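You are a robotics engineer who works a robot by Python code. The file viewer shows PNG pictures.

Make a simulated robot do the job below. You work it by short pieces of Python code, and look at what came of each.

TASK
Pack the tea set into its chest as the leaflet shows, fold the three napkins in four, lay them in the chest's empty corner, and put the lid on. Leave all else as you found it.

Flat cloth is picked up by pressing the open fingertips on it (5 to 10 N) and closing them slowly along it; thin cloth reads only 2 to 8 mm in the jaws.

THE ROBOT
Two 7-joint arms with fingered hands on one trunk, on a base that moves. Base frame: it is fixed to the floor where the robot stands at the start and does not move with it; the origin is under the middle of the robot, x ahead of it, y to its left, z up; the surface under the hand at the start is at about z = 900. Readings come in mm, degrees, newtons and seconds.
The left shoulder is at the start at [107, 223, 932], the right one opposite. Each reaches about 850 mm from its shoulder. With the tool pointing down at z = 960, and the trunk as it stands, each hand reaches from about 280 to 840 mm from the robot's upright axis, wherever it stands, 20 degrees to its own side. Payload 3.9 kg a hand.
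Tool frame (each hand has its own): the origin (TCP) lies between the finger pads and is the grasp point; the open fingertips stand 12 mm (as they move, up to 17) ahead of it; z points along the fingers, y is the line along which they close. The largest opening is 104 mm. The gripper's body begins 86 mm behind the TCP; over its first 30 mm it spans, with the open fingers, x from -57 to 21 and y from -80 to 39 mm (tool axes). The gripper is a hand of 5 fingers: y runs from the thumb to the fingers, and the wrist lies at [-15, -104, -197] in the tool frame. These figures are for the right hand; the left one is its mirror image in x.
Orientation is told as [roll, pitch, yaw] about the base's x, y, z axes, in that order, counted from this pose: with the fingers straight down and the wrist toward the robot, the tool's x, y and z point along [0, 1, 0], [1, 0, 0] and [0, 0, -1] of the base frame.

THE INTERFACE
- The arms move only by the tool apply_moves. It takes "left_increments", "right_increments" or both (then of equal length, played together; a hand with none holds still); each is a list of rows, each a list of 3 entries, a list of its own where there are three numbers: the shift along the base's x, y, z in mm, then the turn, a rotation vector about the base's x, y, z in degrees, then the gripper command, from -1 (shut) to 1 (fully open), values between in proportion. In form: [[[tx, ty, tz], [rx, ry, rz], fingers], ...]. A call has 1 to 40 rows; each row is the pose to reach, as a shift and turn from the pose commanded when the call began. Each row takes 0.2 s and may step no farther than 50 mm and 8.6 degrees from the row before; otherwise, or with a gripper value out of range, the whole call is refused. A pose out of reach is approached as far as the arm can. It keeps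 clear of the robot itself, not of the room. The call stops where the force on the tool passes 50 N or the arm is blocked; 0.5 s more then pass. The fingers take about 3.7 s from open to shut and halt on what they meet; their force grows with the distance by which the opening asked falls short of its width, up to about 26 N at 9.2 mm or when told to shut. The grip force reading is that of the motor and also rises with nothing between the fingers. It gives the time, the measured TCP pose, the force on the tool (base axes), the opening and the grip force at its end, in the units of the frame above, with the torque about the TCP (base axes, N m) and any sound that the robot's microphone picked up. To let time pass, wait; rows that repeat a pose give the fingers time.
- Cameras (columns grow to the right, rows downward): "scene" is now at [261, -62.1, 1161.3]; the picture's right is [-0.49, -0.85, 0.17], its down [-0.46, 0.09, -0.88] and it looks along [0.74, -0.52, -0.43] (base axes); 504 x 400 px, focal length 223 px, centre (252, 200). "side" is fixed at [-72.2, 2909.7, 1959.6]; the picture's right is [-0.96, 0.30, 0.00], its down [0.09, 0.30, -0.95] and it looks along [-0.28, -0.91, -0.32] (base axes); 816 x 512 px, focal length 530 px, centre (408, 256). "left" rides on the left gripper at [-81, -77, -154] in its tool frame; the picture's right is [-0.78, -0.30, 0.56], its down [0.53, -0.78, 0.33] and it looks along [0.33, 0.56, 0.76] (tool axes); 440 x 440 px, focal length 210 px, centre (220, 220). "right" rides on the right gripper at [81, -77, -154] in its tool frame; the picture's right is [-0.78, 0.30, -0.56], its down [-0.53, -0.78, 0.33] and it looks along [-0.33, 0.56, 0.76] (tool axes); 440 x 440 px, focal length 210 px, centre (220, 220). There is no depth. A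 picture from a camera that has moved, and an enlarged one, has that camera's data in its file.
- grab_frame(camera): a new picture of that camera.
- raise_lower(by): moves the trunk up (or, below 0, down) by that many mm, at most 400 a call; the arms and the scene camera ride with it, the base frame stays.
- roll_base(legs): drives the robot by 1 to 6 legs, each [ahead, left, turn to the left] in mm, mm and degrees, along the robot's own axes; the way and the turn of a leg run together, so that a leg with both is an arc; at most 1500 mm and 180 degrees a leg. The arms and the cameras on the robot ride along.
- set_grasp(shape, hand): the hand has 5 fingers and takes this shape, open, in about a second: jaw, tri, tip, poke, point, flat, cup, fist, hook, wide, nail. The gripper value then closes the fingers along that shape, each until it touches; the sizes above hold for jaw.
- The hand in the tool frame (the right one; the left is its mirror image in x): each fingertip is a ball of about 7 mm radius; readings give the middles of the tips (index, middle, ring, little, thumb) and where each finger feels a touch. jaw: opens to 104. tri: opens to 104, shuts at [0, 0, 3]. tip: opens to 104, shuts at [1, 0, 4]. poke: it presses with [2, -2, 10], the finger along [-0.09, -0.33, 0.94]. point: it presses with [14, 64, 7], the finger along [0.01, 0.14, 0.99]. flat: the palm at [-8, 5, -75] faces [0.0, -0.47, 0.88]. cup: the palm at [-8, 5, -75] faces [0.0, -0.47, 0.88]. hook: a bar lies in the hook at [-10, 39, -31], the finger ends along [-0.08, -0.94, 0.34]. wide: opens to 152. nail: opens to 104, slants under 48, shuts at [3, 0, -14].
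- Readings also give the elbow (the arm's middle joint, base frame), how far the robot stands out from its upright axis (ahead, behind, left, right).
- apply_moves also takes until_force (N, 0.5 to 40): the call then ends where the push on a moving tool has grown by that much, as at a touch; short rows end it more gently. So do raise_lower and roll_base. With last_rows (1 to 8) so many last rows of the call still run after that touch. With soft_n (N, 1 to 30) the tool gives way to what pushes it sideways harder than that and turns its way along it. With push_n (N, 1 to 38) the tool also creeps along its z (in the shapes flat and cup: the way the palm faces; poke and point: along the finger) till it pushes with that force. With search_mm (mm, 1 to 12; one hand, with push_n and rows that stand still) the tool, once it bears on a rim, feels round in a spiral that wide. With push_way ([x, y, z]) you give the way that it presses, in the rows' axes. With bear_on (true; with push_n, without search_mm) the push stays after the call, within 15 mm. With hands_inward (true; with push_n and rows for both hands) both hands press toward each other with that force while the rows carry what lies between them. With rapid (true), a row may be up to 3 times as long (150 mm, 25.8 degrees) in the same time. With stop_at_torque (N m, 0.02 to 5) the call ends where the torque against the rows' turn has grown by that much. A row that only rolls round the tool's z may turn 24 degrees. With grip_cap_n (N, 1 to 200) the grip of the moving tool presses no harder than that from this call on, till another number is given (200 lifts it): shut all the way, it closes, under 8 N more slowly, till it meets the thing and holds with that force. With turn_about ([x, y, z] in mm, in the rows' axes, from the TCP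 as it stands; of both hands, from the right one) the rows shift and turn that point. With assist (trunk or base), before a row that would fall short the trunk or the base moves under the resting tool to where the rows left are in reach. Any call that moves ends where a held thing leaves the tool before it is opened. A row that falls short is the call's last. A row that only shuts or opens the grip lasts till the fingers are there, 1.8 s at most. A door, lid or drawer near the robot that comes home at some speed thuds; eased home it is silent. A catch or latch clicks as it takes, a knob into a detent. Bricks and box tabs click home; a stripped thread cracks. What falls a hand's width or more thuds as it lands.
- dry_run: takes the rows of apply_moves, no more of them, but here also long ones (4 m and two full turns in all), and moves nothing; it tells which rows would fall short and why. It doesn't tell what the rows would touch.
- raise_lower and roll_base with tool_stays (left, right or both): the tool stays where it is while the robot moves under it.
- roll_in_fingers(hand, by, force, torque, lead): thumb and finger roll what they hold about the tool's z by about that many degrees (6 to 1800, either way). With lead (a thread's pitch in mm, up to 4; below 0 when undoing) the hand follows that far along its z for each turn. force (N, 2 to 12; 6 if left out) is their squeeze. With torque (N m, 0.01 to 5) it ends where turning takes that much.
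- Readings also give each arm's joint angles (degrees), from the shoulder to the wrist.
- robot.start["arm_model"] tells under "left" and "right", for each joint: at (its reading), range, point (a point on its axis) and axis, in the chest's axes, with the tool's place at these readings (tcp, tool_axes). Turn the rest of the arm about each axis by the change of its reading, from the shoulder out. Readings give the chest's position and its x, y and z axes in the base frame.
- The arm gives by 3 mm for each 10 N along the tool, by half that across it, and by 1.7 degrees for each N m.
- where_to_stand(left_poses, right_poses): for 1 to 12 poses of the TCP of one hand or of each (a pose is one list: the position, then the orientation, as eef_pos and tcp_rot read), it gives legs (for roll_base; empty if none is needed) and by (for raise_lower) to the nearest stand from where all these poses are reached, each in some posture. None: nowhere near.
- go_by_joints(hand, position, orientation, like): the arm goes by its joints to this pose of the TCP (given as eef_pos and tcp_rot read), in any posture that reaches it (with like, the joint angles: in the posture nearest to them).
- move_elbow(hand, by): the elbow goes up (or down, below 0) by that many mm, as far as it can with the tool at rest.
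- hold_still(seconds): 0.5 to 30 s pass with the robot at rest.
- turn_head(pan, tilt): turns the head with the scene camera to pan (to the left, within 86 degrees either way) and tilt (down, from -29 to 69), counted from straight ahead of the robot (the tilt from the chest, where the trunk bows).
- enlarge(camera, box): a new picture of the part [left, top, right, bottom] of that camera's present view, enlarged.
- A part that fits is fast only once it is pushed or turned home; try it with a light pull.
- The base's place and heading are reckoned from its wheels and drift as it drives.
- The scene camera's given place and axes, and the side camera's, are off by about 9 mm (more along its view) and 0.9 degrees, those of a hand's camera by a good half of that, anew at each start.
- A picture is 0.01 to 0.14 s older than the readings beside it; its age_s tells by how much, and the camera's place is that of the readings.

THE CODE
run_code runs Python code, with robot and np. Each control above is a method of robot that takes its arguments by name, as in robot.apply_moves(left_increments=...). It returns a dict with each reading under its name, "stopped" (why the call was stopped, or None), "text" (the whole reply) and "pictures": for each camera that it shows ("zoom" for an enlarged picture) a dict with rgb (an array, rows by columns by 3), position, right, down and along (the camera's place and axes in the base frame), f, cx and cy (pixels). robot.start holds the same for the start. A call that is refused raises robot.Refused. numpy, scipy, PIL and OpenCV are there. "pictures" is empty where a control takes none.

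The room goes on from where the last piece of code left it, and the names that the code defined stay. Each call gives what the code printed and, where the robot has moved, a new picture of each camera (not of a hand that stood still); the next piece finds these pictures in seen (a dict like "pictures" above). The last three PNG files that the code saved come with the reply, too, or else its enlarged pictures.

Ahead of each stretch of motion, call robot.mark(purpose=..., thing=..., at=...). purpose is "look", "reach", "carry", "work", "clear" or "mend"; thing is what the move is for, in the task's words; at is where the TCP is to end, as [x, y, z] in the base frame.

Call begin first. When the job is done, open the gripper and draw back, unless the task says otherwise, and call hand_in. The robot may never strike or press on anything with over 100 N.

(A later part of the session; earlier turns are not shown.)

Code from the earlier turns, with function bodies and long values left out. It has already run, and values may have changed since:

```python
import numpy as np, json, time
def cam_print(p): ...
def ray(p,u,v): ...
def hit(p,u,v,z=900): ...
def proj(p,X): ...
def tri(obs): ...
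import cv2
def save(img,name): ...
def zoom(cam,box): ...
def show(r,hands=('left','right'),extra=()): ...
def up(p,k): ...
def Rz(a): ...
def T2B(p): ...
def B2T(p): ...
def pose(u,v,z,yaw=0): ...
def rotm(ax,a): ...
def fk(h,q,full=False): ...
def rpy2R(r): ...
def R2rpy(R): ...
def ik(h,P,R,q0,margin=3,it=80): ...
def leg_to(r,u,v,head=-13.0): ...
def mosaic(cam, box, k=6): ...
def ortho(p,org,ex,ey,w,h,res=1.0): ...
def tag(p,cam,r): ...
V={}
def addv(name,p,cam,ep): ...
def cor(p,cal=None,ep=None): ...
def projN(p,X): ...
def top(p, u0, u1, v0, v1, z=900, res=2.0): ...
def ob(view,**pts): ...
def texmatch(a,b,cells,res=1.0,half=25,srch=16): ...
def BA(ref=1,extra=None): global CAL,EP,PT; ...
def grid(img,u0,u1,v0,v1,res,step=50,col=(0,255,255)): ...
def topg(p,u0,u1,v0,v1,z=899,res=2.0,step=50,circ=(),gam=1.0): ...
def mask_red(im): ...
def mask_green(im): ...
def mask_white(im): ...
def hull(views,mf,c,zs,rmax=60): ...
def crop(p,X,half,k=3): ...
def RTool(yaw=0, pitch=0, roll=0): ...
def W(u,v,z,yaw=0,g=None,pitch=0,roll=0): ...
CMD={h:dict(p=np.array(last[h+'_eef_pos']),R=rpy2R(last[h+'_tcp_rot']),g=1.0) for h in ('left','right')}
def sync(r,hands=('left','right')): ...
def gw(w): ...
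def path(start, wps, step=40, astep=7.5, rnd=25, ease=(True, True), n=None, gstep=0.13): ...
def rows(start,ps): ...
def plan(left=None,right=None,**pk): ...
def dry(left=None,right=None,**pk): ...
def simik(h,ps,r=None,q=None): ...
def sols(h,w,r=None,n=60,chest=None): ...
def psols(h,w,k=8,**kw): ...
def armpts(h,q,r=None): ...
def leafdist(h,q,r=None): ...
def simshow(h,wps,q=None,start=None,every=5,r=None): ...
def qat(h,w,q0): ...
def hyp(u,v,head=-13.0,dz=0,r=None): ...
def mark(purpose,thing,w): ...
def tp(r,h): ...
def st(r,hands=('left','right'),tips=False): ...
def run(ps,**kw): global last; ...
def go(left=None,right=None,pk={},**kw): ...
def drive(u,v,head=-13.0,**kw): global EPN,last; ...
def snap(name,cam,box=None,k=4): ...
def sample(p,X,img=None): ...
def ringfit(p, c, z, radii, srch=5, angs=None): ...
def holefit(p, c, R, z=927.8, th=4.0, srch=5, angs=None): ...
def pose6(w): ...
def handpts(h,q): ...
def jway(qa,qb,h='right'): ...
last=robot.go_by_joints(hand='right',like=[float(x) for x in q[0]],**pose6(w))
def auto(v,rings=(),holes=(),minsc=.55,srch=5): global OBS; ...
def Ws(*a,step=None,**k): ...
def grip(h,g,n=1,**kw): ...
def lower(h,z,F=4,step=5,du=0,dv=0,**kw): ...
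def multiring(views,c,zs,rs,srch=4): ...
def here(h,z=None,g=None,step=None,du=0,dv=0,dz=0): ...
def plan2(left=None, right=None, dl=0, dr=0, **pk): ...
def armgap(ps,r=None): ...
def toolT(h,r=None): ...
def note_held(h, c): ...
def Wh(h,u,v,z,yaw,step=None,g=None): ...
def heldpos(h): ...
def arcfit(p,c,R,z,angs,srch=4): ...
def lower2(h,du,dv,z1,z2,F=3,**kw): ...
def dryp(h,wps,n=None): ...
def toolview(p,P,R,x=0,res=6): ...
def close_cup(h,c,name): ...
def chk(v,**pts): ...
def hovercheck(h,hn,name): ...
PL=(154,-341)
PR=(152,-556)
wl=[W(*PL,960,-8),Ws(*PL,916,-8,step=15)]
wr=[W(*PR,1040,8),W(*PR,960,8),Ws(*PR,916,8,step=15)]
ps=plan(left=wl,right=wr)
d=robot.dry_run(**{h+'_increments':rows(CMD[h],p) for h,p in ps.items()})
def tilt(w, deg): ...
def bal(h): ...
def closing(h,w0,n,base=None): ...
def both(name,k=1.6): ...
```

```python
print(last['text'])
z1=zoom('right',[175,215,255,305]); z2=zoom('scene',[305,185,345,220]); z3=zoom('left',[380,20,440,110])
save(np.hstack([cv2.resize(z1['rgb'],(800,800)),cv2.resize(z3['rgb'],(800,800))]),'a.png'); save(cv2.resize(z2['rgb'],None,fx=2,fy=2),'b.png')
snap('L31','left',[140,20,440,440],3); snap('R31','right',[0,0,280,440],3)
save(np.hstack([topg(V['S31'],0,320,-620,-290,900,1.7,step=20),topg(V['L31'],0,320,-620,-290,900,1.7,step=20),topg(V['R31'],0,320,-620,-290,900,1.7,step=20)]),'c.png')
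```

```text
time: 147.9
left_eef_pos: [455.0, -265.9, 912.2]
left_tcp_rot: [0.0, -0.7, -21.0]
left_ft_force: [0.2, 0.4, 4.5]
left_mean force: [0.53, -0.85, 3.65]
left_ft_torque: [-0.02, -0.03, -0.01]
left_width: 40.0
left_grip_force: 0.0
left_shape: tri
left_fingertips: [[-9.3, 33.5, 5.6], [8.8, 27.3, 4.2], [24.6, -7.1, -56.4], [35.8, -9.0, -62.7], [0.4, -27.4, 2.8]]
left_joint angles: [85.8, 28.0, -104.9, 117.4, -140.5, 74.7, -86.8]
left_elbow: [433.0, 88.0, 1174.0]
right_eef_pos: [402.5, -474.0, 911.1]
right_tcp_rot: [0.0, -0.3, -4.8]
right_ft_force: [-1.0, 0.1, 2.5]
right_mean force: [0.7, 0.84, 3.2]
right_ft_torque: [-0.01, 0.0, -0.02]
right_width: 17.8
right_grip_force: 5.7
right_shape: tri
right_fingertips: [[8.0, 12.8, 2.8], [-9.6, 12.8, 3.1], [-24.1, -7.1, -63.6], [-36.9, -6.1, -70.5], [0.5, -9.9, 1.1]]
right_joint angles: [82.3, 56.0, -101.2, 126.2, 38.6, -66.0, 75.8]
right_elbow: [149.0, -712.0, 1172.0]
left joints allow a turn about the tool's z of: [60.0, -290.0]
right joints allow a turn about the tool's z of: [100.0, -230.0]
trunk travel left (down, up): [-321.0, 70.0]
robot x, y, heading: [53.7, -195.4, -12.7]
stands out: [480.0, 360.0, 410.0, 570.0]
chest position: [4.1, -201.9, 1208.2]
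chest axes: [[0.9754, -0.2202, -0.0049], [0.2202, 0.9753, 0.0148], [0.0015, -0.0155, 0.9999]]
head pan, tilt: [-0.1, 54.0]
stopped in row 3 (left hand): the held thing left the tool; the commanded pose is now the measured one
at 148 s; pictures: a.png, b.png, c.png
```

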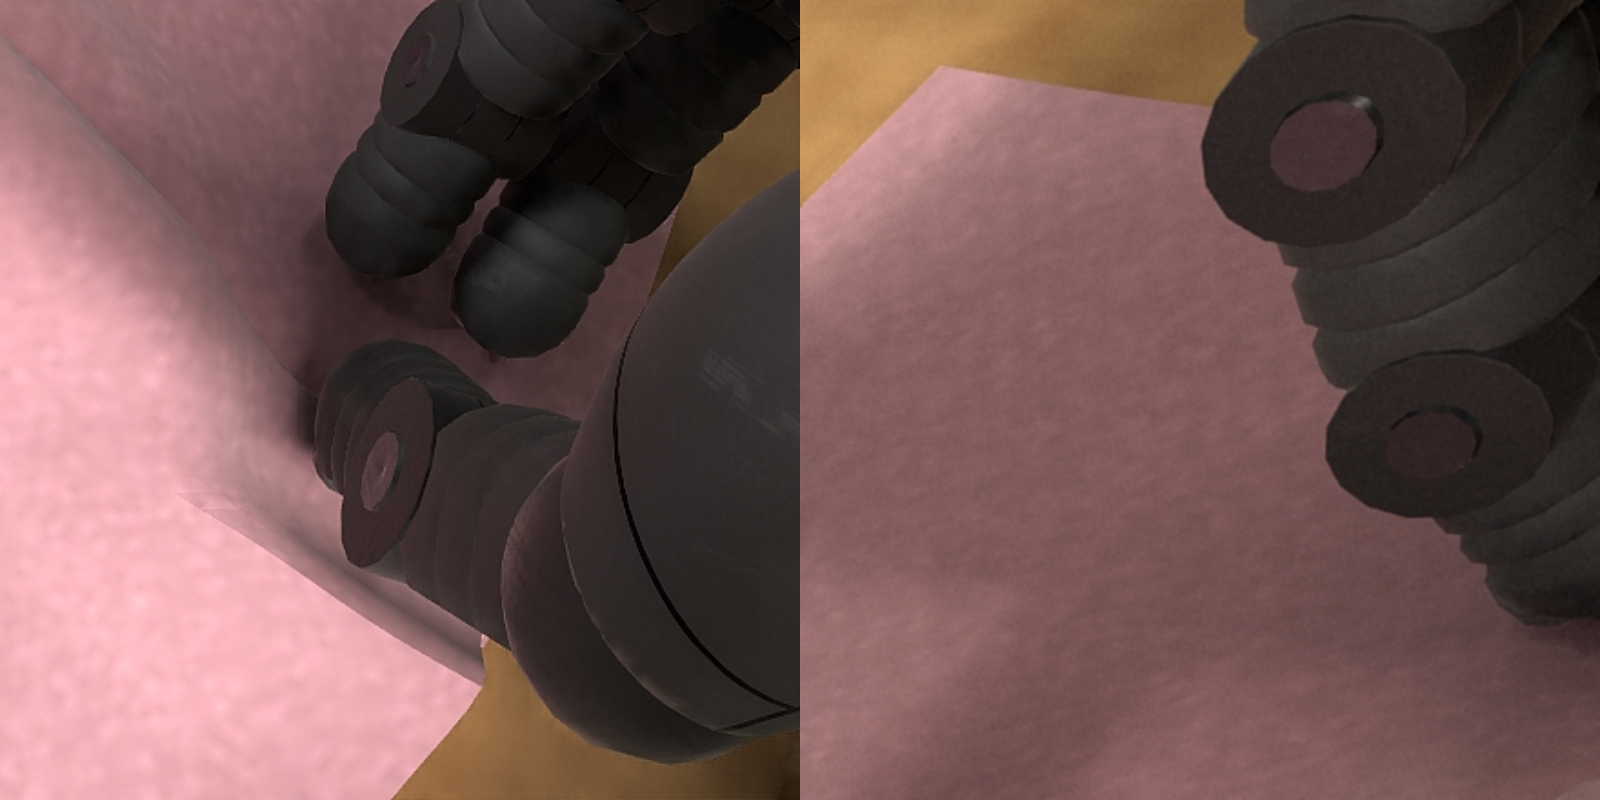

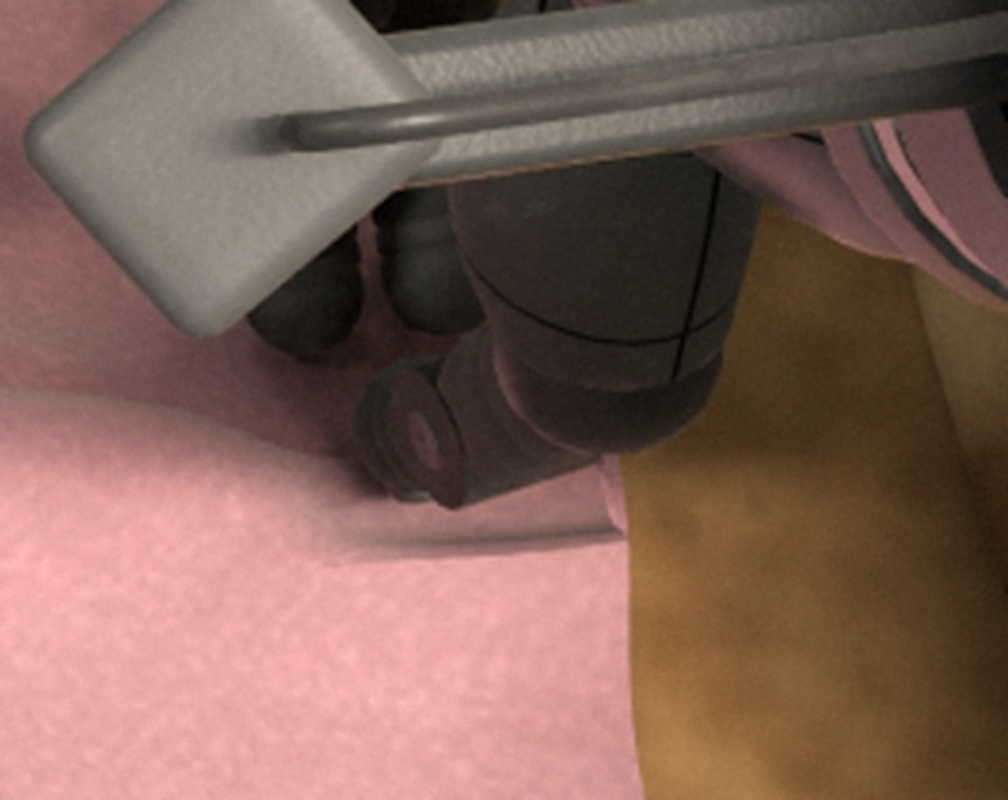

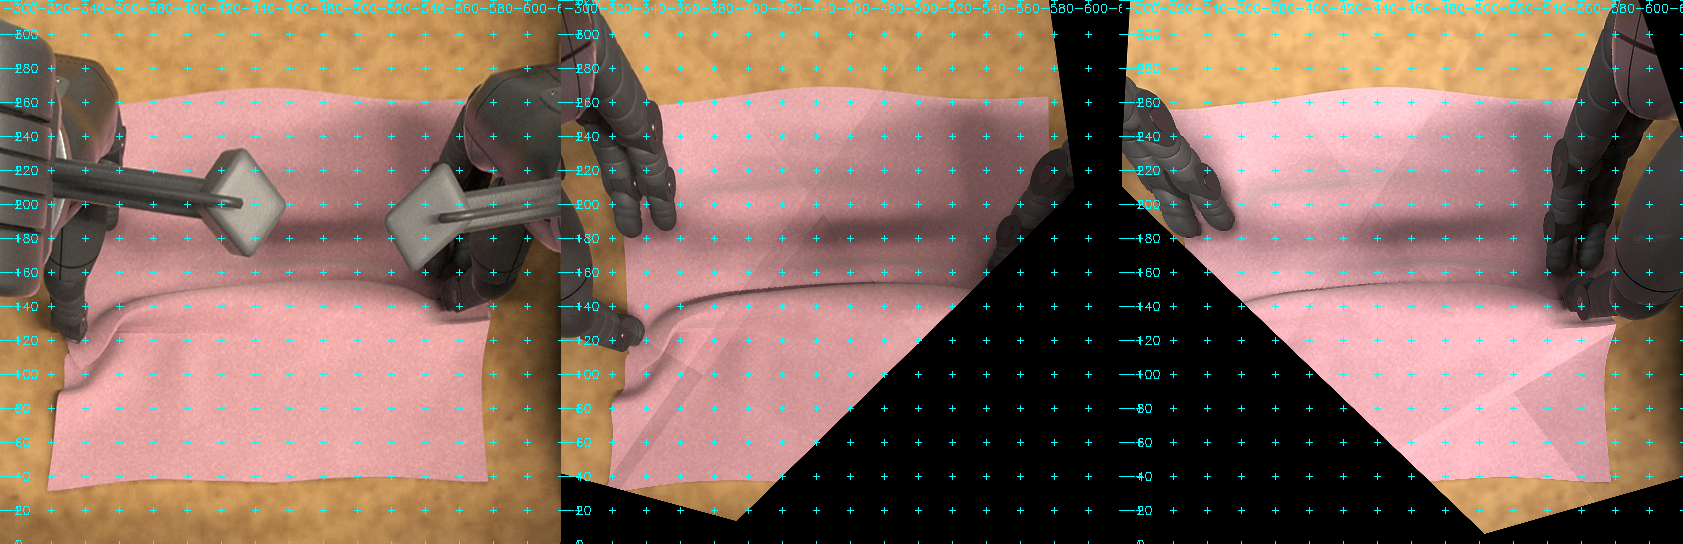

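```python
for h in ('left','right'): CMD[h]['g']=gw(38.7)
mark('mend','pink napkin',here('left',945)['p'])
ps=plan(left=[here('left',928,step=10),here('left',945,g=gw(70),step=10)],right=[here('right',928,step=10),here('right',945,g=gw(70),step=10)],rnd=0)
run(ps); st(last,tips=True)
snap('S32','scene',[210,150,360,270],6); snap('L32','left',[170,20,440,440],4); snap('R32','right',[0,0,270,440],4)
save(V['S32']['rgb'],'a.png'); save(np.hstack([V['L32']['rgb'],V['R32']['rgb'][:1680]])[::1],'b.png')
```

```text
t 150.2 stopped None
  left T [ 153.7 -339.   943. ] [ 0.1 -0.6 -8. ] F [-0.4  0.2  0. ] Tq [-0.04, -0.03, -0.01] w 69.5 g 0.1 elb [  52.    5. 1192.] J [  89.   29. -102.  119. -136.   77.  -88.]
    tips [[-8.6, 41.2, 4.3], [8.7, 42.0, 4.4], [25.6, -6.4, -55.3], [35.8, -9.0, -62.7], [0.3, -43.3, 3.2]]
  right T [ 149.8 -554.2  944.3] [ 0.  -0.5  8.2] F [-0.3  0.  -0.4] Tq [-0.02, -0.08, -0.02] w 66.0 g 0.1 elb [ -45. -847. 1186.] J [ 86.  57. -99. 128.  44. -69.  74.]
    tips [[8.9, 41.8, 4.3], [-8.7, 40.7, 3.5], [-25.4, -7.1, -55.5], [-36.7, -8.0, -62.1], [-0.2, -42.1, 3.2]]
   left joints allow a turn about the tool's z of : [60.0, -290.0]
   right joints allow a turn about the tool's z of : [100.0, -230.0]
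at 150 s; pictures: scene, right, left, side, a.png
```

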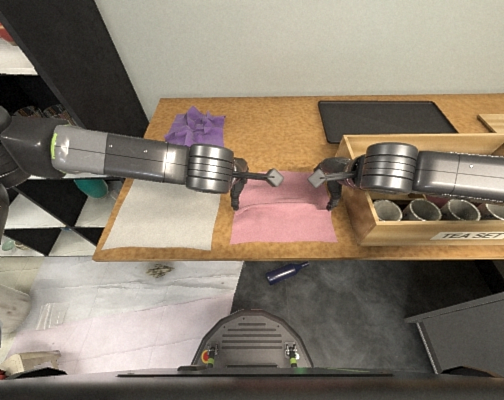

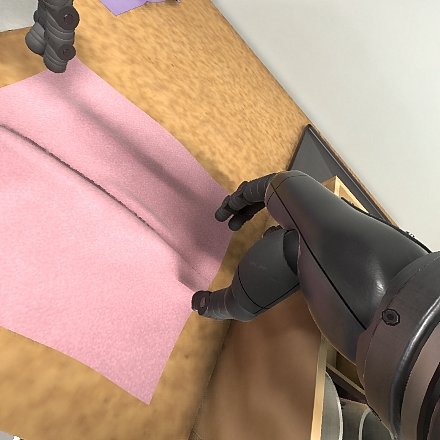

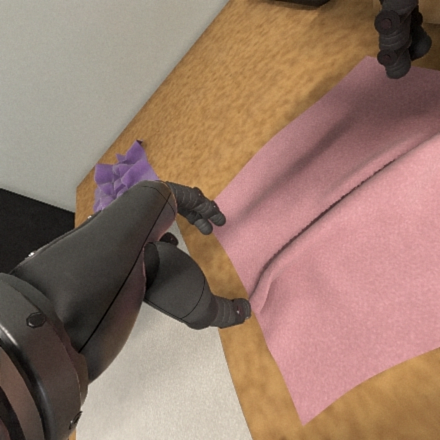

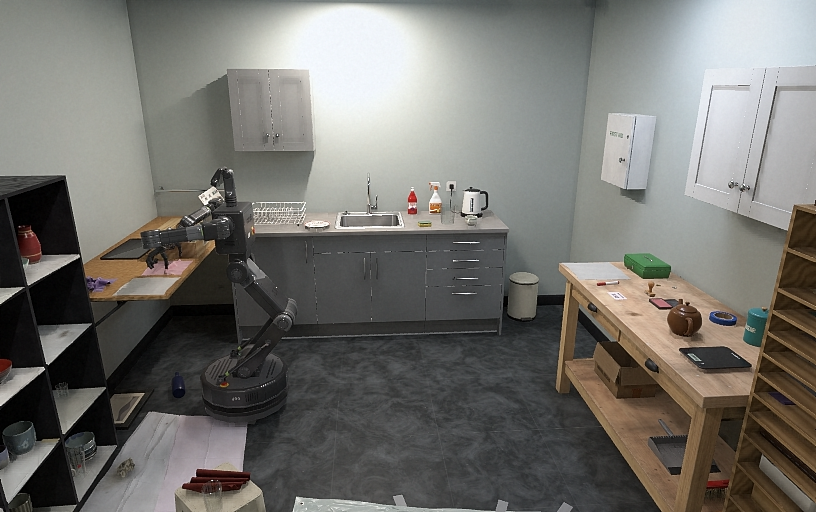

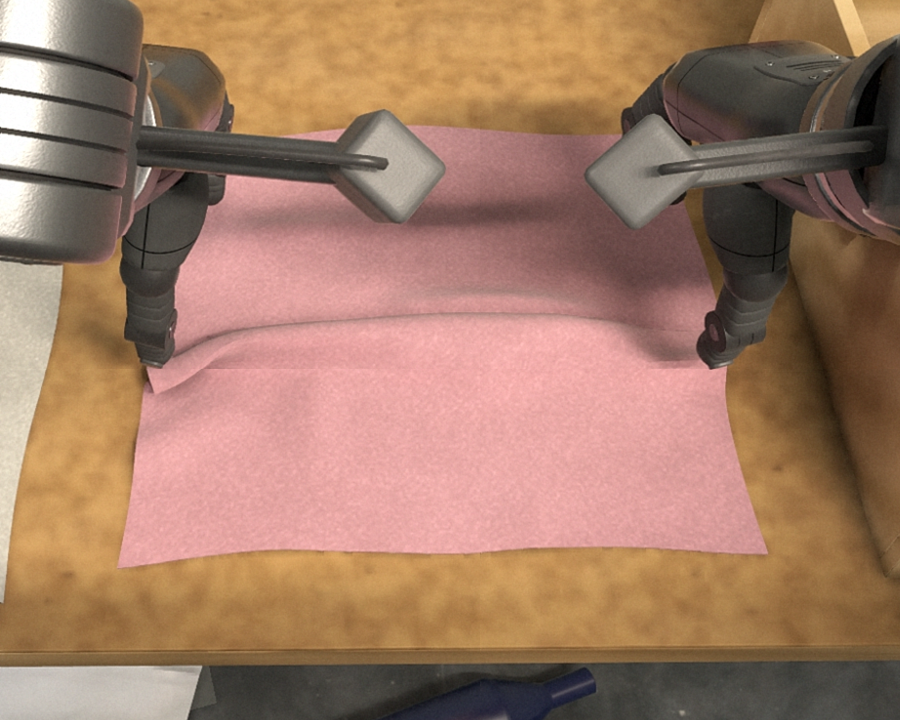

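```python
z1=zoom('right',[140,220,250,330]); z2=zoom('left',[220,230,330,340])
save(np.hstack([cv2.resize(z2['rgb'],(800,800)),cv2.resize(z1['rgb'],(800,800))]),'a.png')
save(np.hstack([topg(V['S32'],20,290,-600,-300,900,1.9,step=20),topg(V['L32'],20,290,-600,-300,900,1.9,step=20),topg(V['R32'],20,290,-600,-300,900,1.9,step=20)]),'b.png')
zs=zoom('side',[125,248,205,288]); save(zs['rgb'],'c.png')
```

```text
at 150 s; pictures: a.png, b.png, c.png
```

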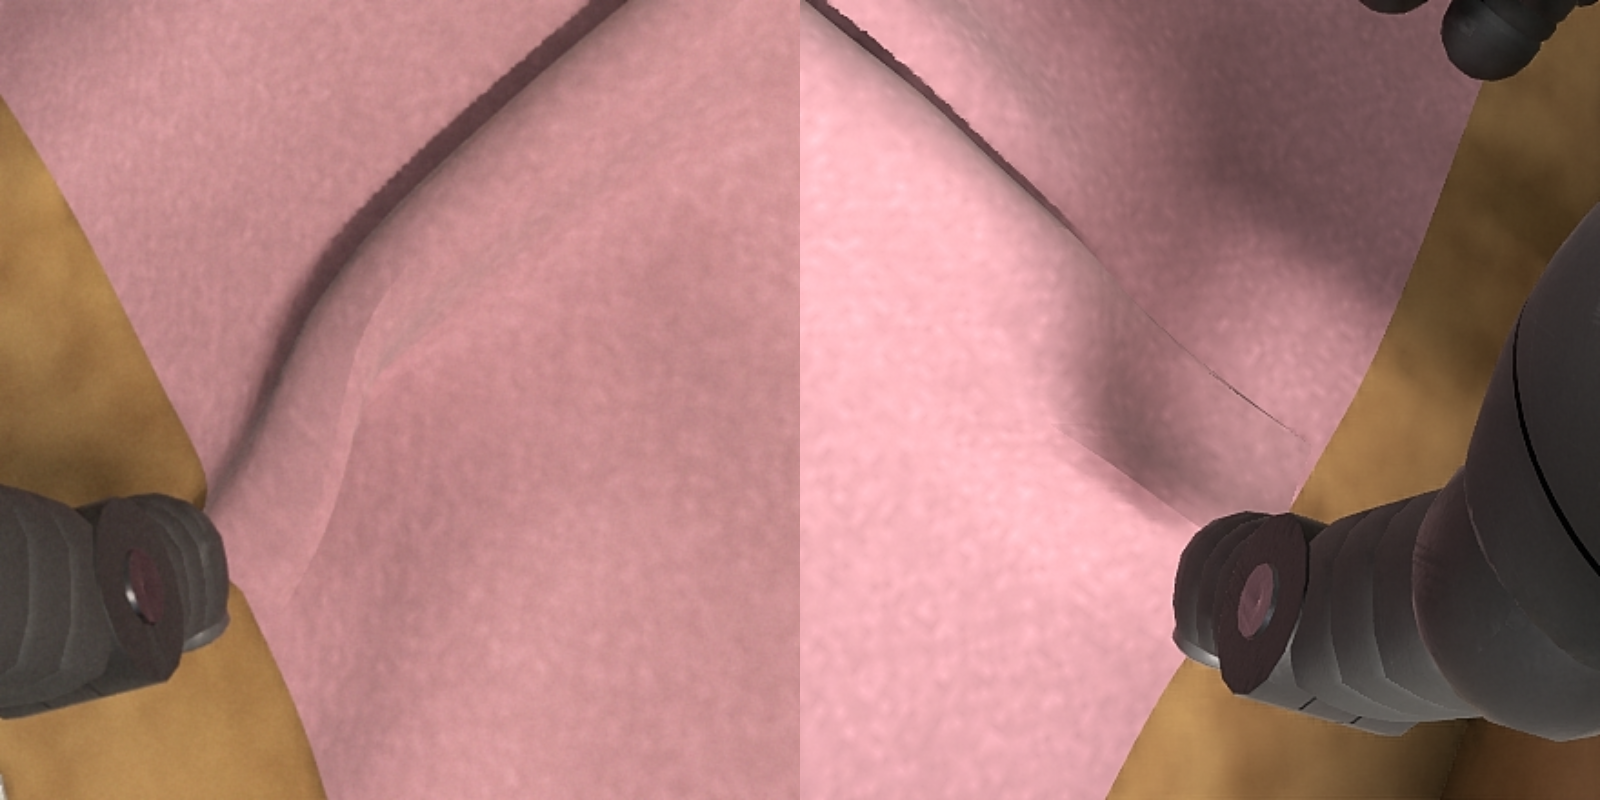

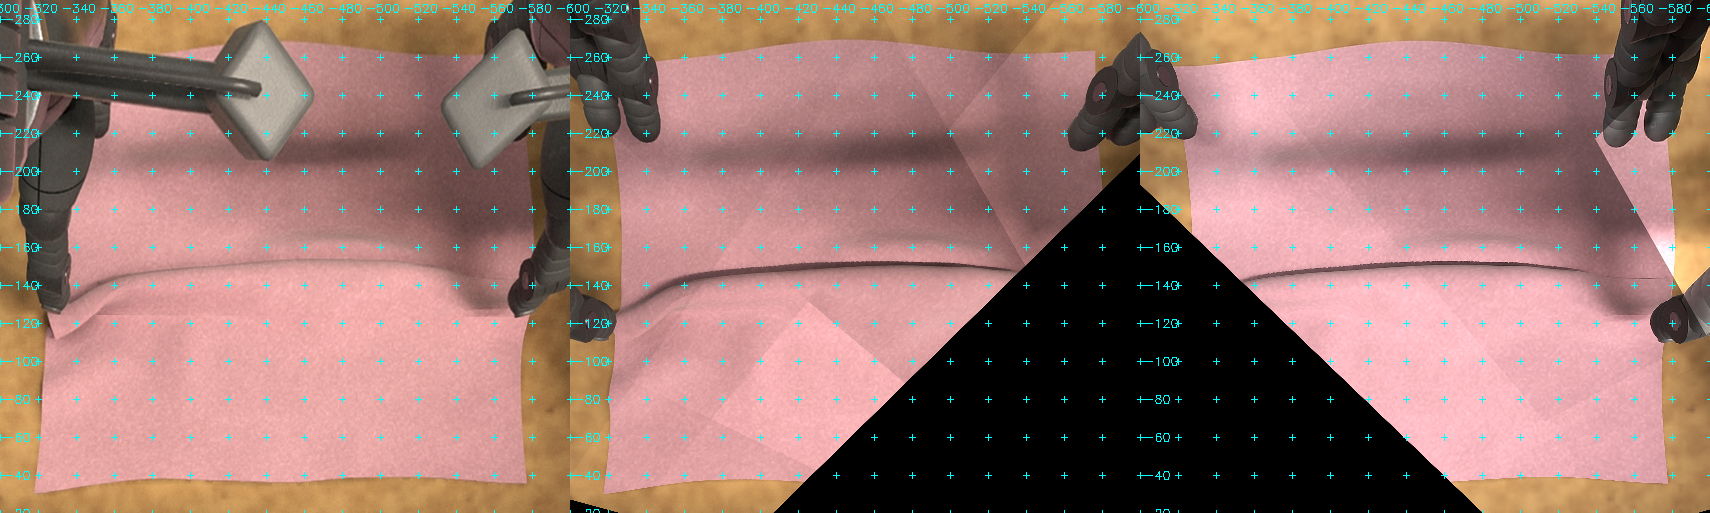

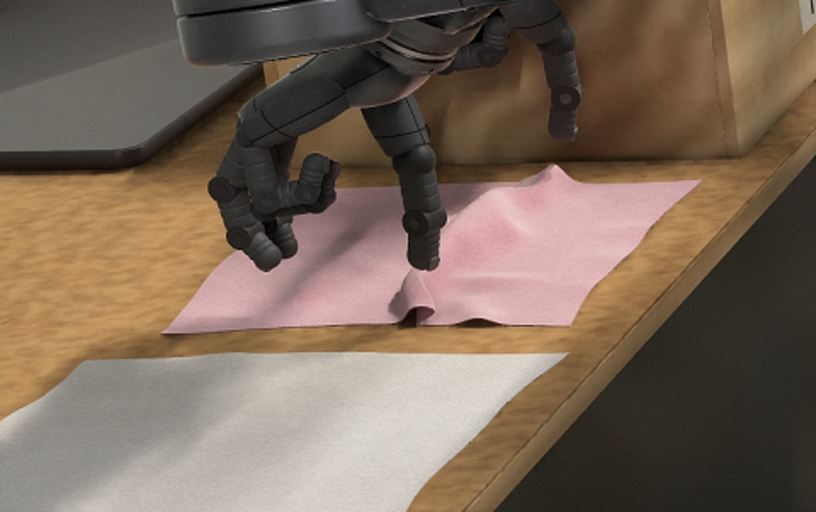

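```python
sync(last)
PL=(146,-351); PR=(149,-555)
def Wp(u,v,z,yaw,g=None,step=None,tl=0.0):
    w=tilt(Ws(u,v,z,yaw,g=g,step=step),tl); return w
wl=[Wp(*PL,932,-8,g=gw(58),step=12),Wp(*PL,914.5,-8,step=8)]; wr=[Wp(*PR,932,8,g=gw(58),step=12),Wp(*PR,914.5,8,step=8)]
mark('mend','pink napkin',wl[-1]); run(plan(left=wl,right=wr)); st(last)
run({h:[dict(CMD[h])]*4 for h in ('left','right')},push_n=9); st(last,tips=True); bal('left'); bal('right')
both('a.png'); zs=zoom('side',[125,248,205,288]); save(zs['rgb'],'c.png')
```

```text
t 152.4 stopped None
  left T [ 145.4 -351.7  915. ] [ 0.  -0.2 -8.1] F [-0.2  0.1  0. ] Tq [-0.03, -0.02, -0.01] w 57.7 g 0.2 elb [  58.  -10. 1175.] J [  86.   26. -104.  118. -140.   77.  -86.]
  right T [ 149.2 -555.   914.7] [ 0.1 -0.1  8.2] F [-0.3  0.2  0. ] Tq [-0.03, -0.03, -0.02] w 57.8 g 0.0 elb [ -45. -845. 1171.] J [  82.   56. -100.  127.   39.  -67.   75.]
   left joints allow a turn about the tool's z of : [60.0, -290.0]
   right joints allow a turn about the tool's z of : [100.0, -230.0]
t 153.7 stopped None
  left T [ 146.4 -351.9  911.9] [-0.1 -0.2 -7.9] F [-0.   0.6  9.7] Tq [0.08, 0.14, 0.01] w 58.1 g 0.0 elb [  58.  -11. 1172.] J [  86.   26. -105.  117. -140.   76.  -86.]
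    tips [[-8.6, 36.3, 4.1], [8.5, 35.7, 3.8], [25.6, -6.4, -55.3], [36.1, -8.1, -62.0], [0.1, -37.6, 2.7]]
  right T [ 149.8 -554.3  912.2] [ 0.1 -0.2  8.1] F [-0.1 -1.  11.4] Tq [-0.03, 0.15, -0.08] w 59.3 g 0.1 elb [ -44. -844. 1169.] J [  81.   56. -100.  126.   39.  -66.   75.]
    tips [[9.3, 35.6, 4.3], [-9.0, 34.9, 3.8], [-25.4, -7.1, -55.5], [-36.6, -8.3, -62.5], [-0.1, -37.3, 3.0]]
   left_mean force : [0.14, 0.51, 7.01]
   left_touch : [None, None, None, None, [-2.5, -42.0, 11.7]]
   right_mean force : [0.08, -0.65, 7.32]
   left joints allow a turn about the tool's z of : [60.0, -290.0]
   right joints allow a turn about the tool's z of : [100.0, -230.0]
left push 9.7 centre of pressure y -16 x 2 Fy -0.1
right push 11.4 centre of pressure y -13 x -3 Fy -0.2
at 154 s; pictures: scene, right, left, side, a.png, c.png
```

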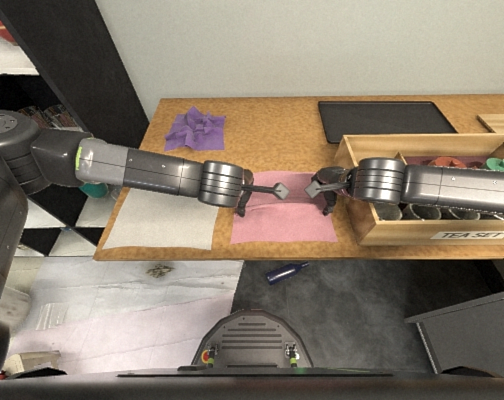

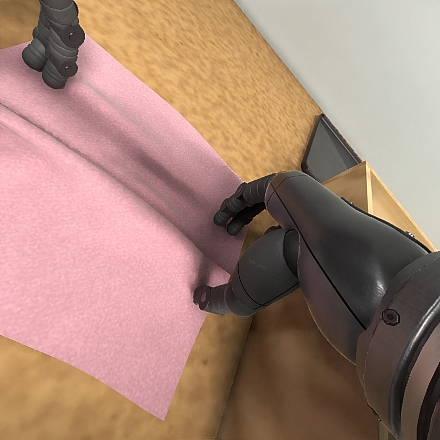

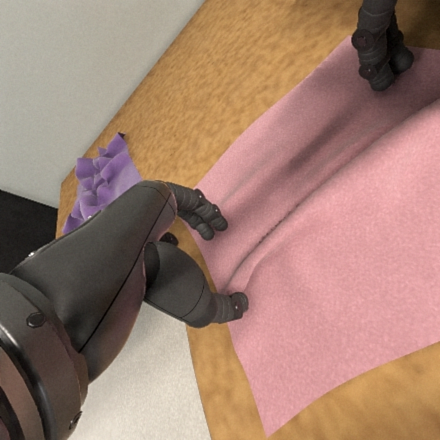

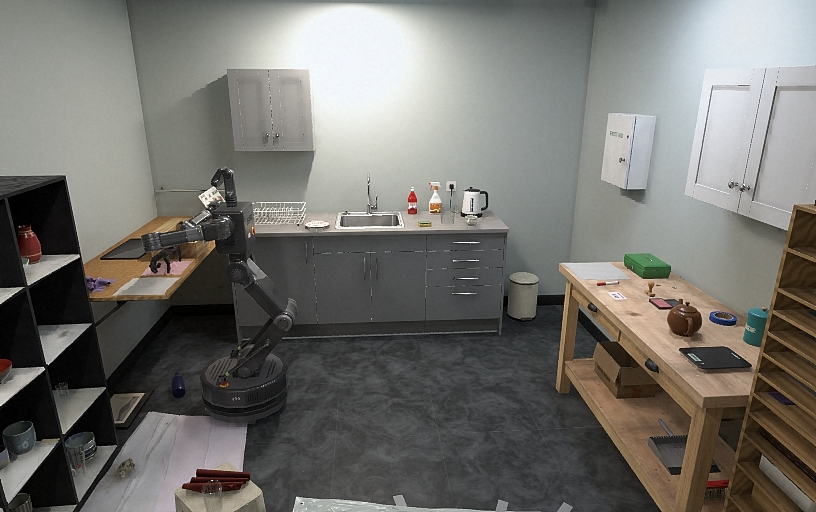

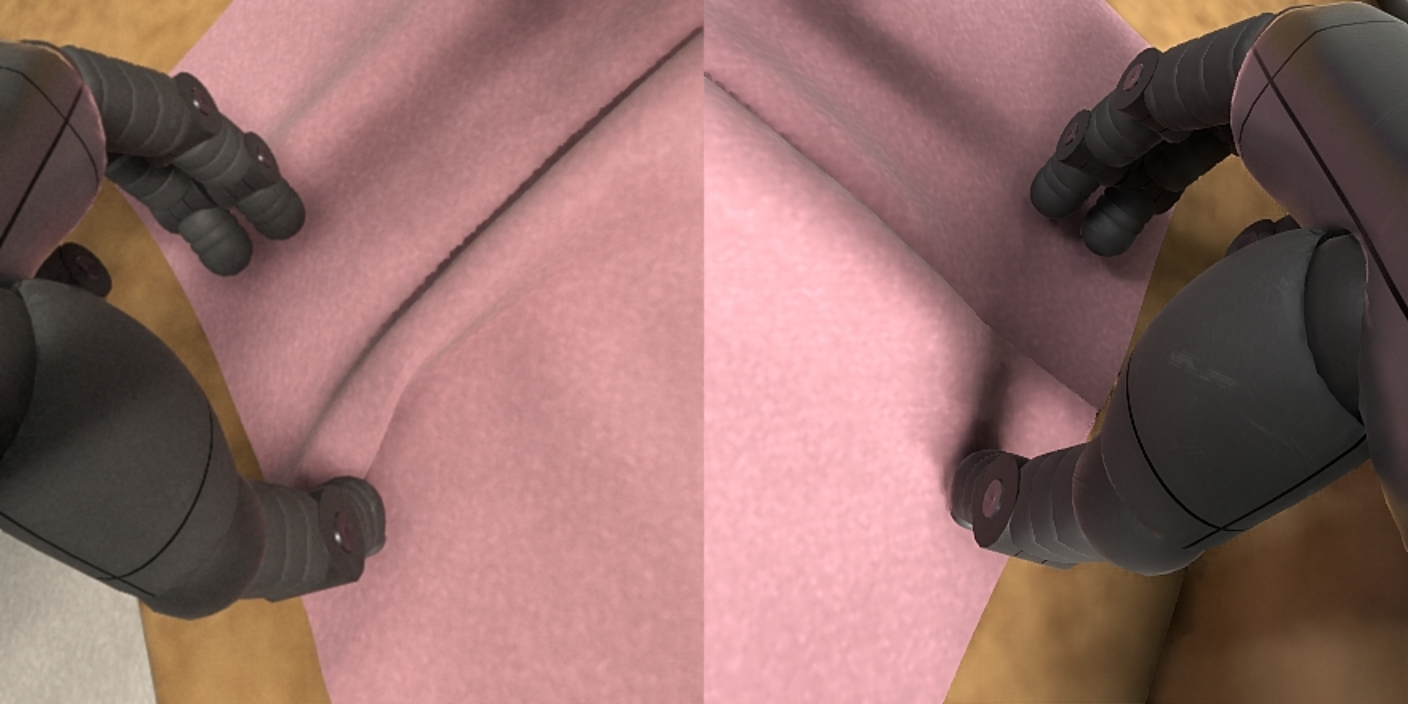

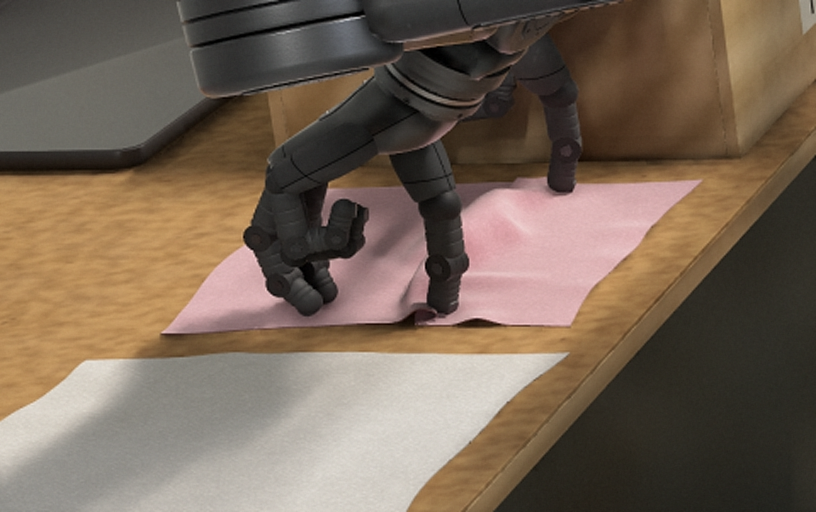

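```python
def shutrows(h,n=10,dz=-1.0):
    b=CMD[h]; return [dict(b,p=b['p']+[0,0,dz*(i+1)/n],g=-1.0) for i in range(n)]
mark('work','pink napkin',CMD['left'])
run({h:shutrows(h) for h in ('left','right')},push_n=9,grip_cap_n=7); st(last,tips=True); bal('left'); bal('right')
both('a.png'); zs=zoom('side',[125,248,205,288]); save(zs['rgb'],'c.png')
```

```text
t 158.7 stopped None
  left T [ 146.9 -352.9  911.4] [-0.1 -0.5 -8. ] F [ 1.1 -1.   8.6] Tq [0.0, -0.02, -0.03] w 8.1 g 7.4 elb [  58.  -11. 1172.] J [  86.   26. -105.  117. -140.   76.  -86.]
    tips [[-8.6, 12.6, 3.1], [7.8, 2.2, 3.2], [25.3, -4.8, -66.2], [37.5, -4.3, -71.4], [-2.8, -7.9, 1.0]]
  right T [ 149.8 -554.9  912.2] [-0.1 -0.1  8.2] F [-2.1 -1.1 10.7] Tq [-0.06, 0.16, -0.01] w 4.3 g 7.3 elb [ -43. -843. 1169.] J [  81.   56. -100.  126.   39.  -67.   75.]
    tips [[8.0, 7.2, 1.8], [-8.1, 0.1, 3.6], [-25.0, -4.0, -66.1], [-36.9, -6.0, -70.7], [0.0, -13.8, 2.8]]
   left joints allow a turn about the tool's z of : [60.0, -290.0]
   right joints allow a turn about the tool's z of : [100.0, -230.0]
left push 8.6 centre of pressure y 0 x 2 Fy 1.3
right push 10.7 centre of pressure y -12 x -6 Fy -2.2
at 159 s; pictures: scene, right, left, side, a.png, c.png
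```

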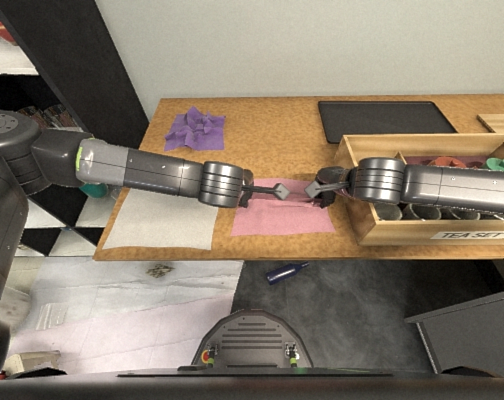

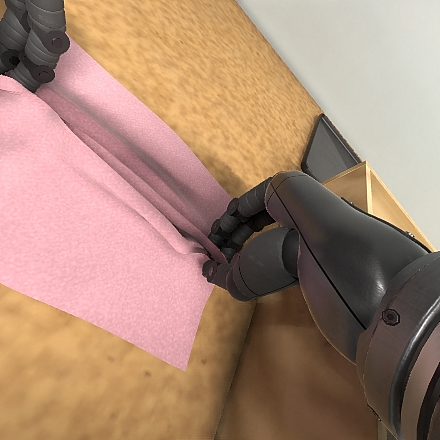

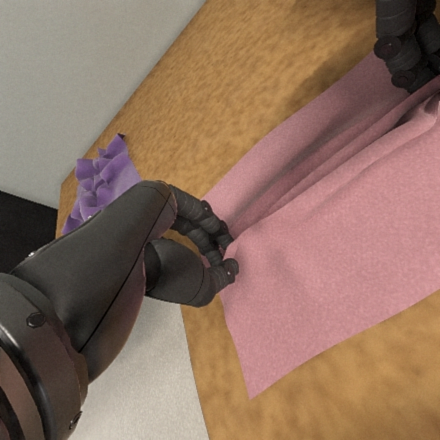

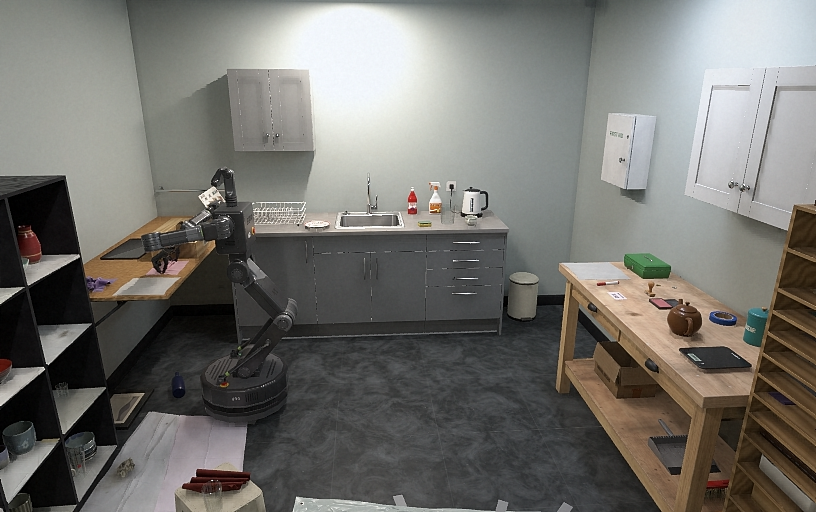

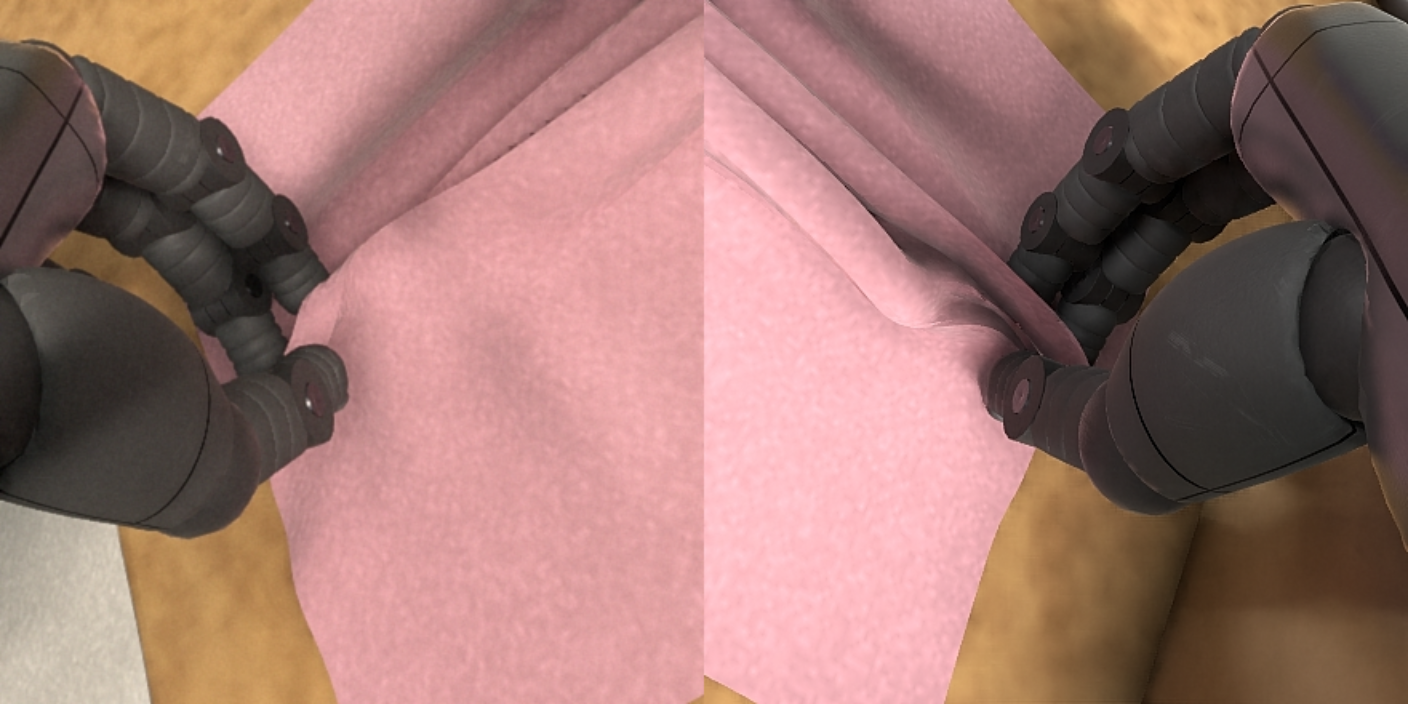

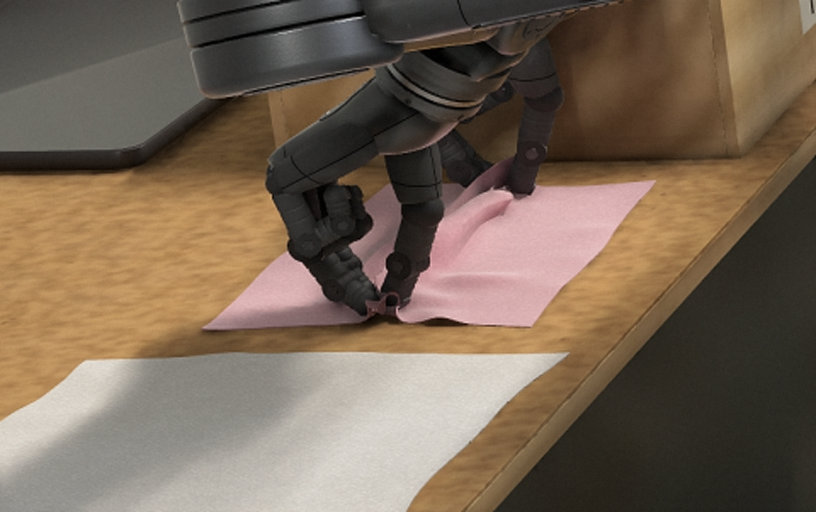

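```python
sync(last)
for h in ('left','right'): CMD[h]['g']=-1.0
wl=[here('left',930,step=8),here('left',1025,step=18,dv=1.0)]; wr=[here('right',930,step=8),here('right',1025,step=18,dv=0.5)]
mark('work','pink napkin',wl[-1]); run(plan(left=wl,right=wr),grip_cap_n=14); st(last,tips=True)
def sideview(name='c.png',box=(115,228,215,291)):
    zs=zoom('side',box); save(zs['rgb'],name); return zs
both('a.png'); sideview(); z=zoom('scene',[200,130,370,270]); save(cv2.resize(z['rgb'],None,fx=2,fy=2),'b.png')
```

```text
!! ended off the aim None {'left': array([-1.8,  1.5, -5.5]), 'right': array([-0.7, -0.1, -5.8])}
t 161.0 stopped None
  left T [ 145.1 -350.5 1019.5] [ 0.  0. -8.] F [-0.4  0.2  0. ] Tq [-0.04, -0.03, -0.02] w 4.8 g 14.6 elb [  55.   -1. 1231.] J [  96.   28.  -94.  121. -123.   83.  -91.]
    tips [[-8.8, 12.0, 2.8], [10.2, -6.0, 0.2], [24.6, -4.3, -64.9], [37.5, -4.3, -71.4], [-4.2, -1.3, 0.3]]
  right T [ 149.1 -554.6 1019.2] [-0.1  0.1  8.2] F [-0.1  0.1 -0.3] Tq [-0.01, -0.05, -0.02] w 0.0 g 14.0 elb [ -45. -848. 1217.] J [ 95.  57. -92. 129.  59. -75.  68.]
    tips [[9.0, 6.0, 3.3], [-9.0, -0.2, 4.3], [-25.0, -4.0, -66.1], [-36.9, -6.0, -70.7], [2.5, -10.7, 3.7]]
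   left joints allow a turn about the tool's z of : [60.0, -300.0]
   right joints allow a turn about the tool's z of : [110.0, -230.0]
at 162 s; pictures: scene, right, left, side, a.png, c.png, b.png
```

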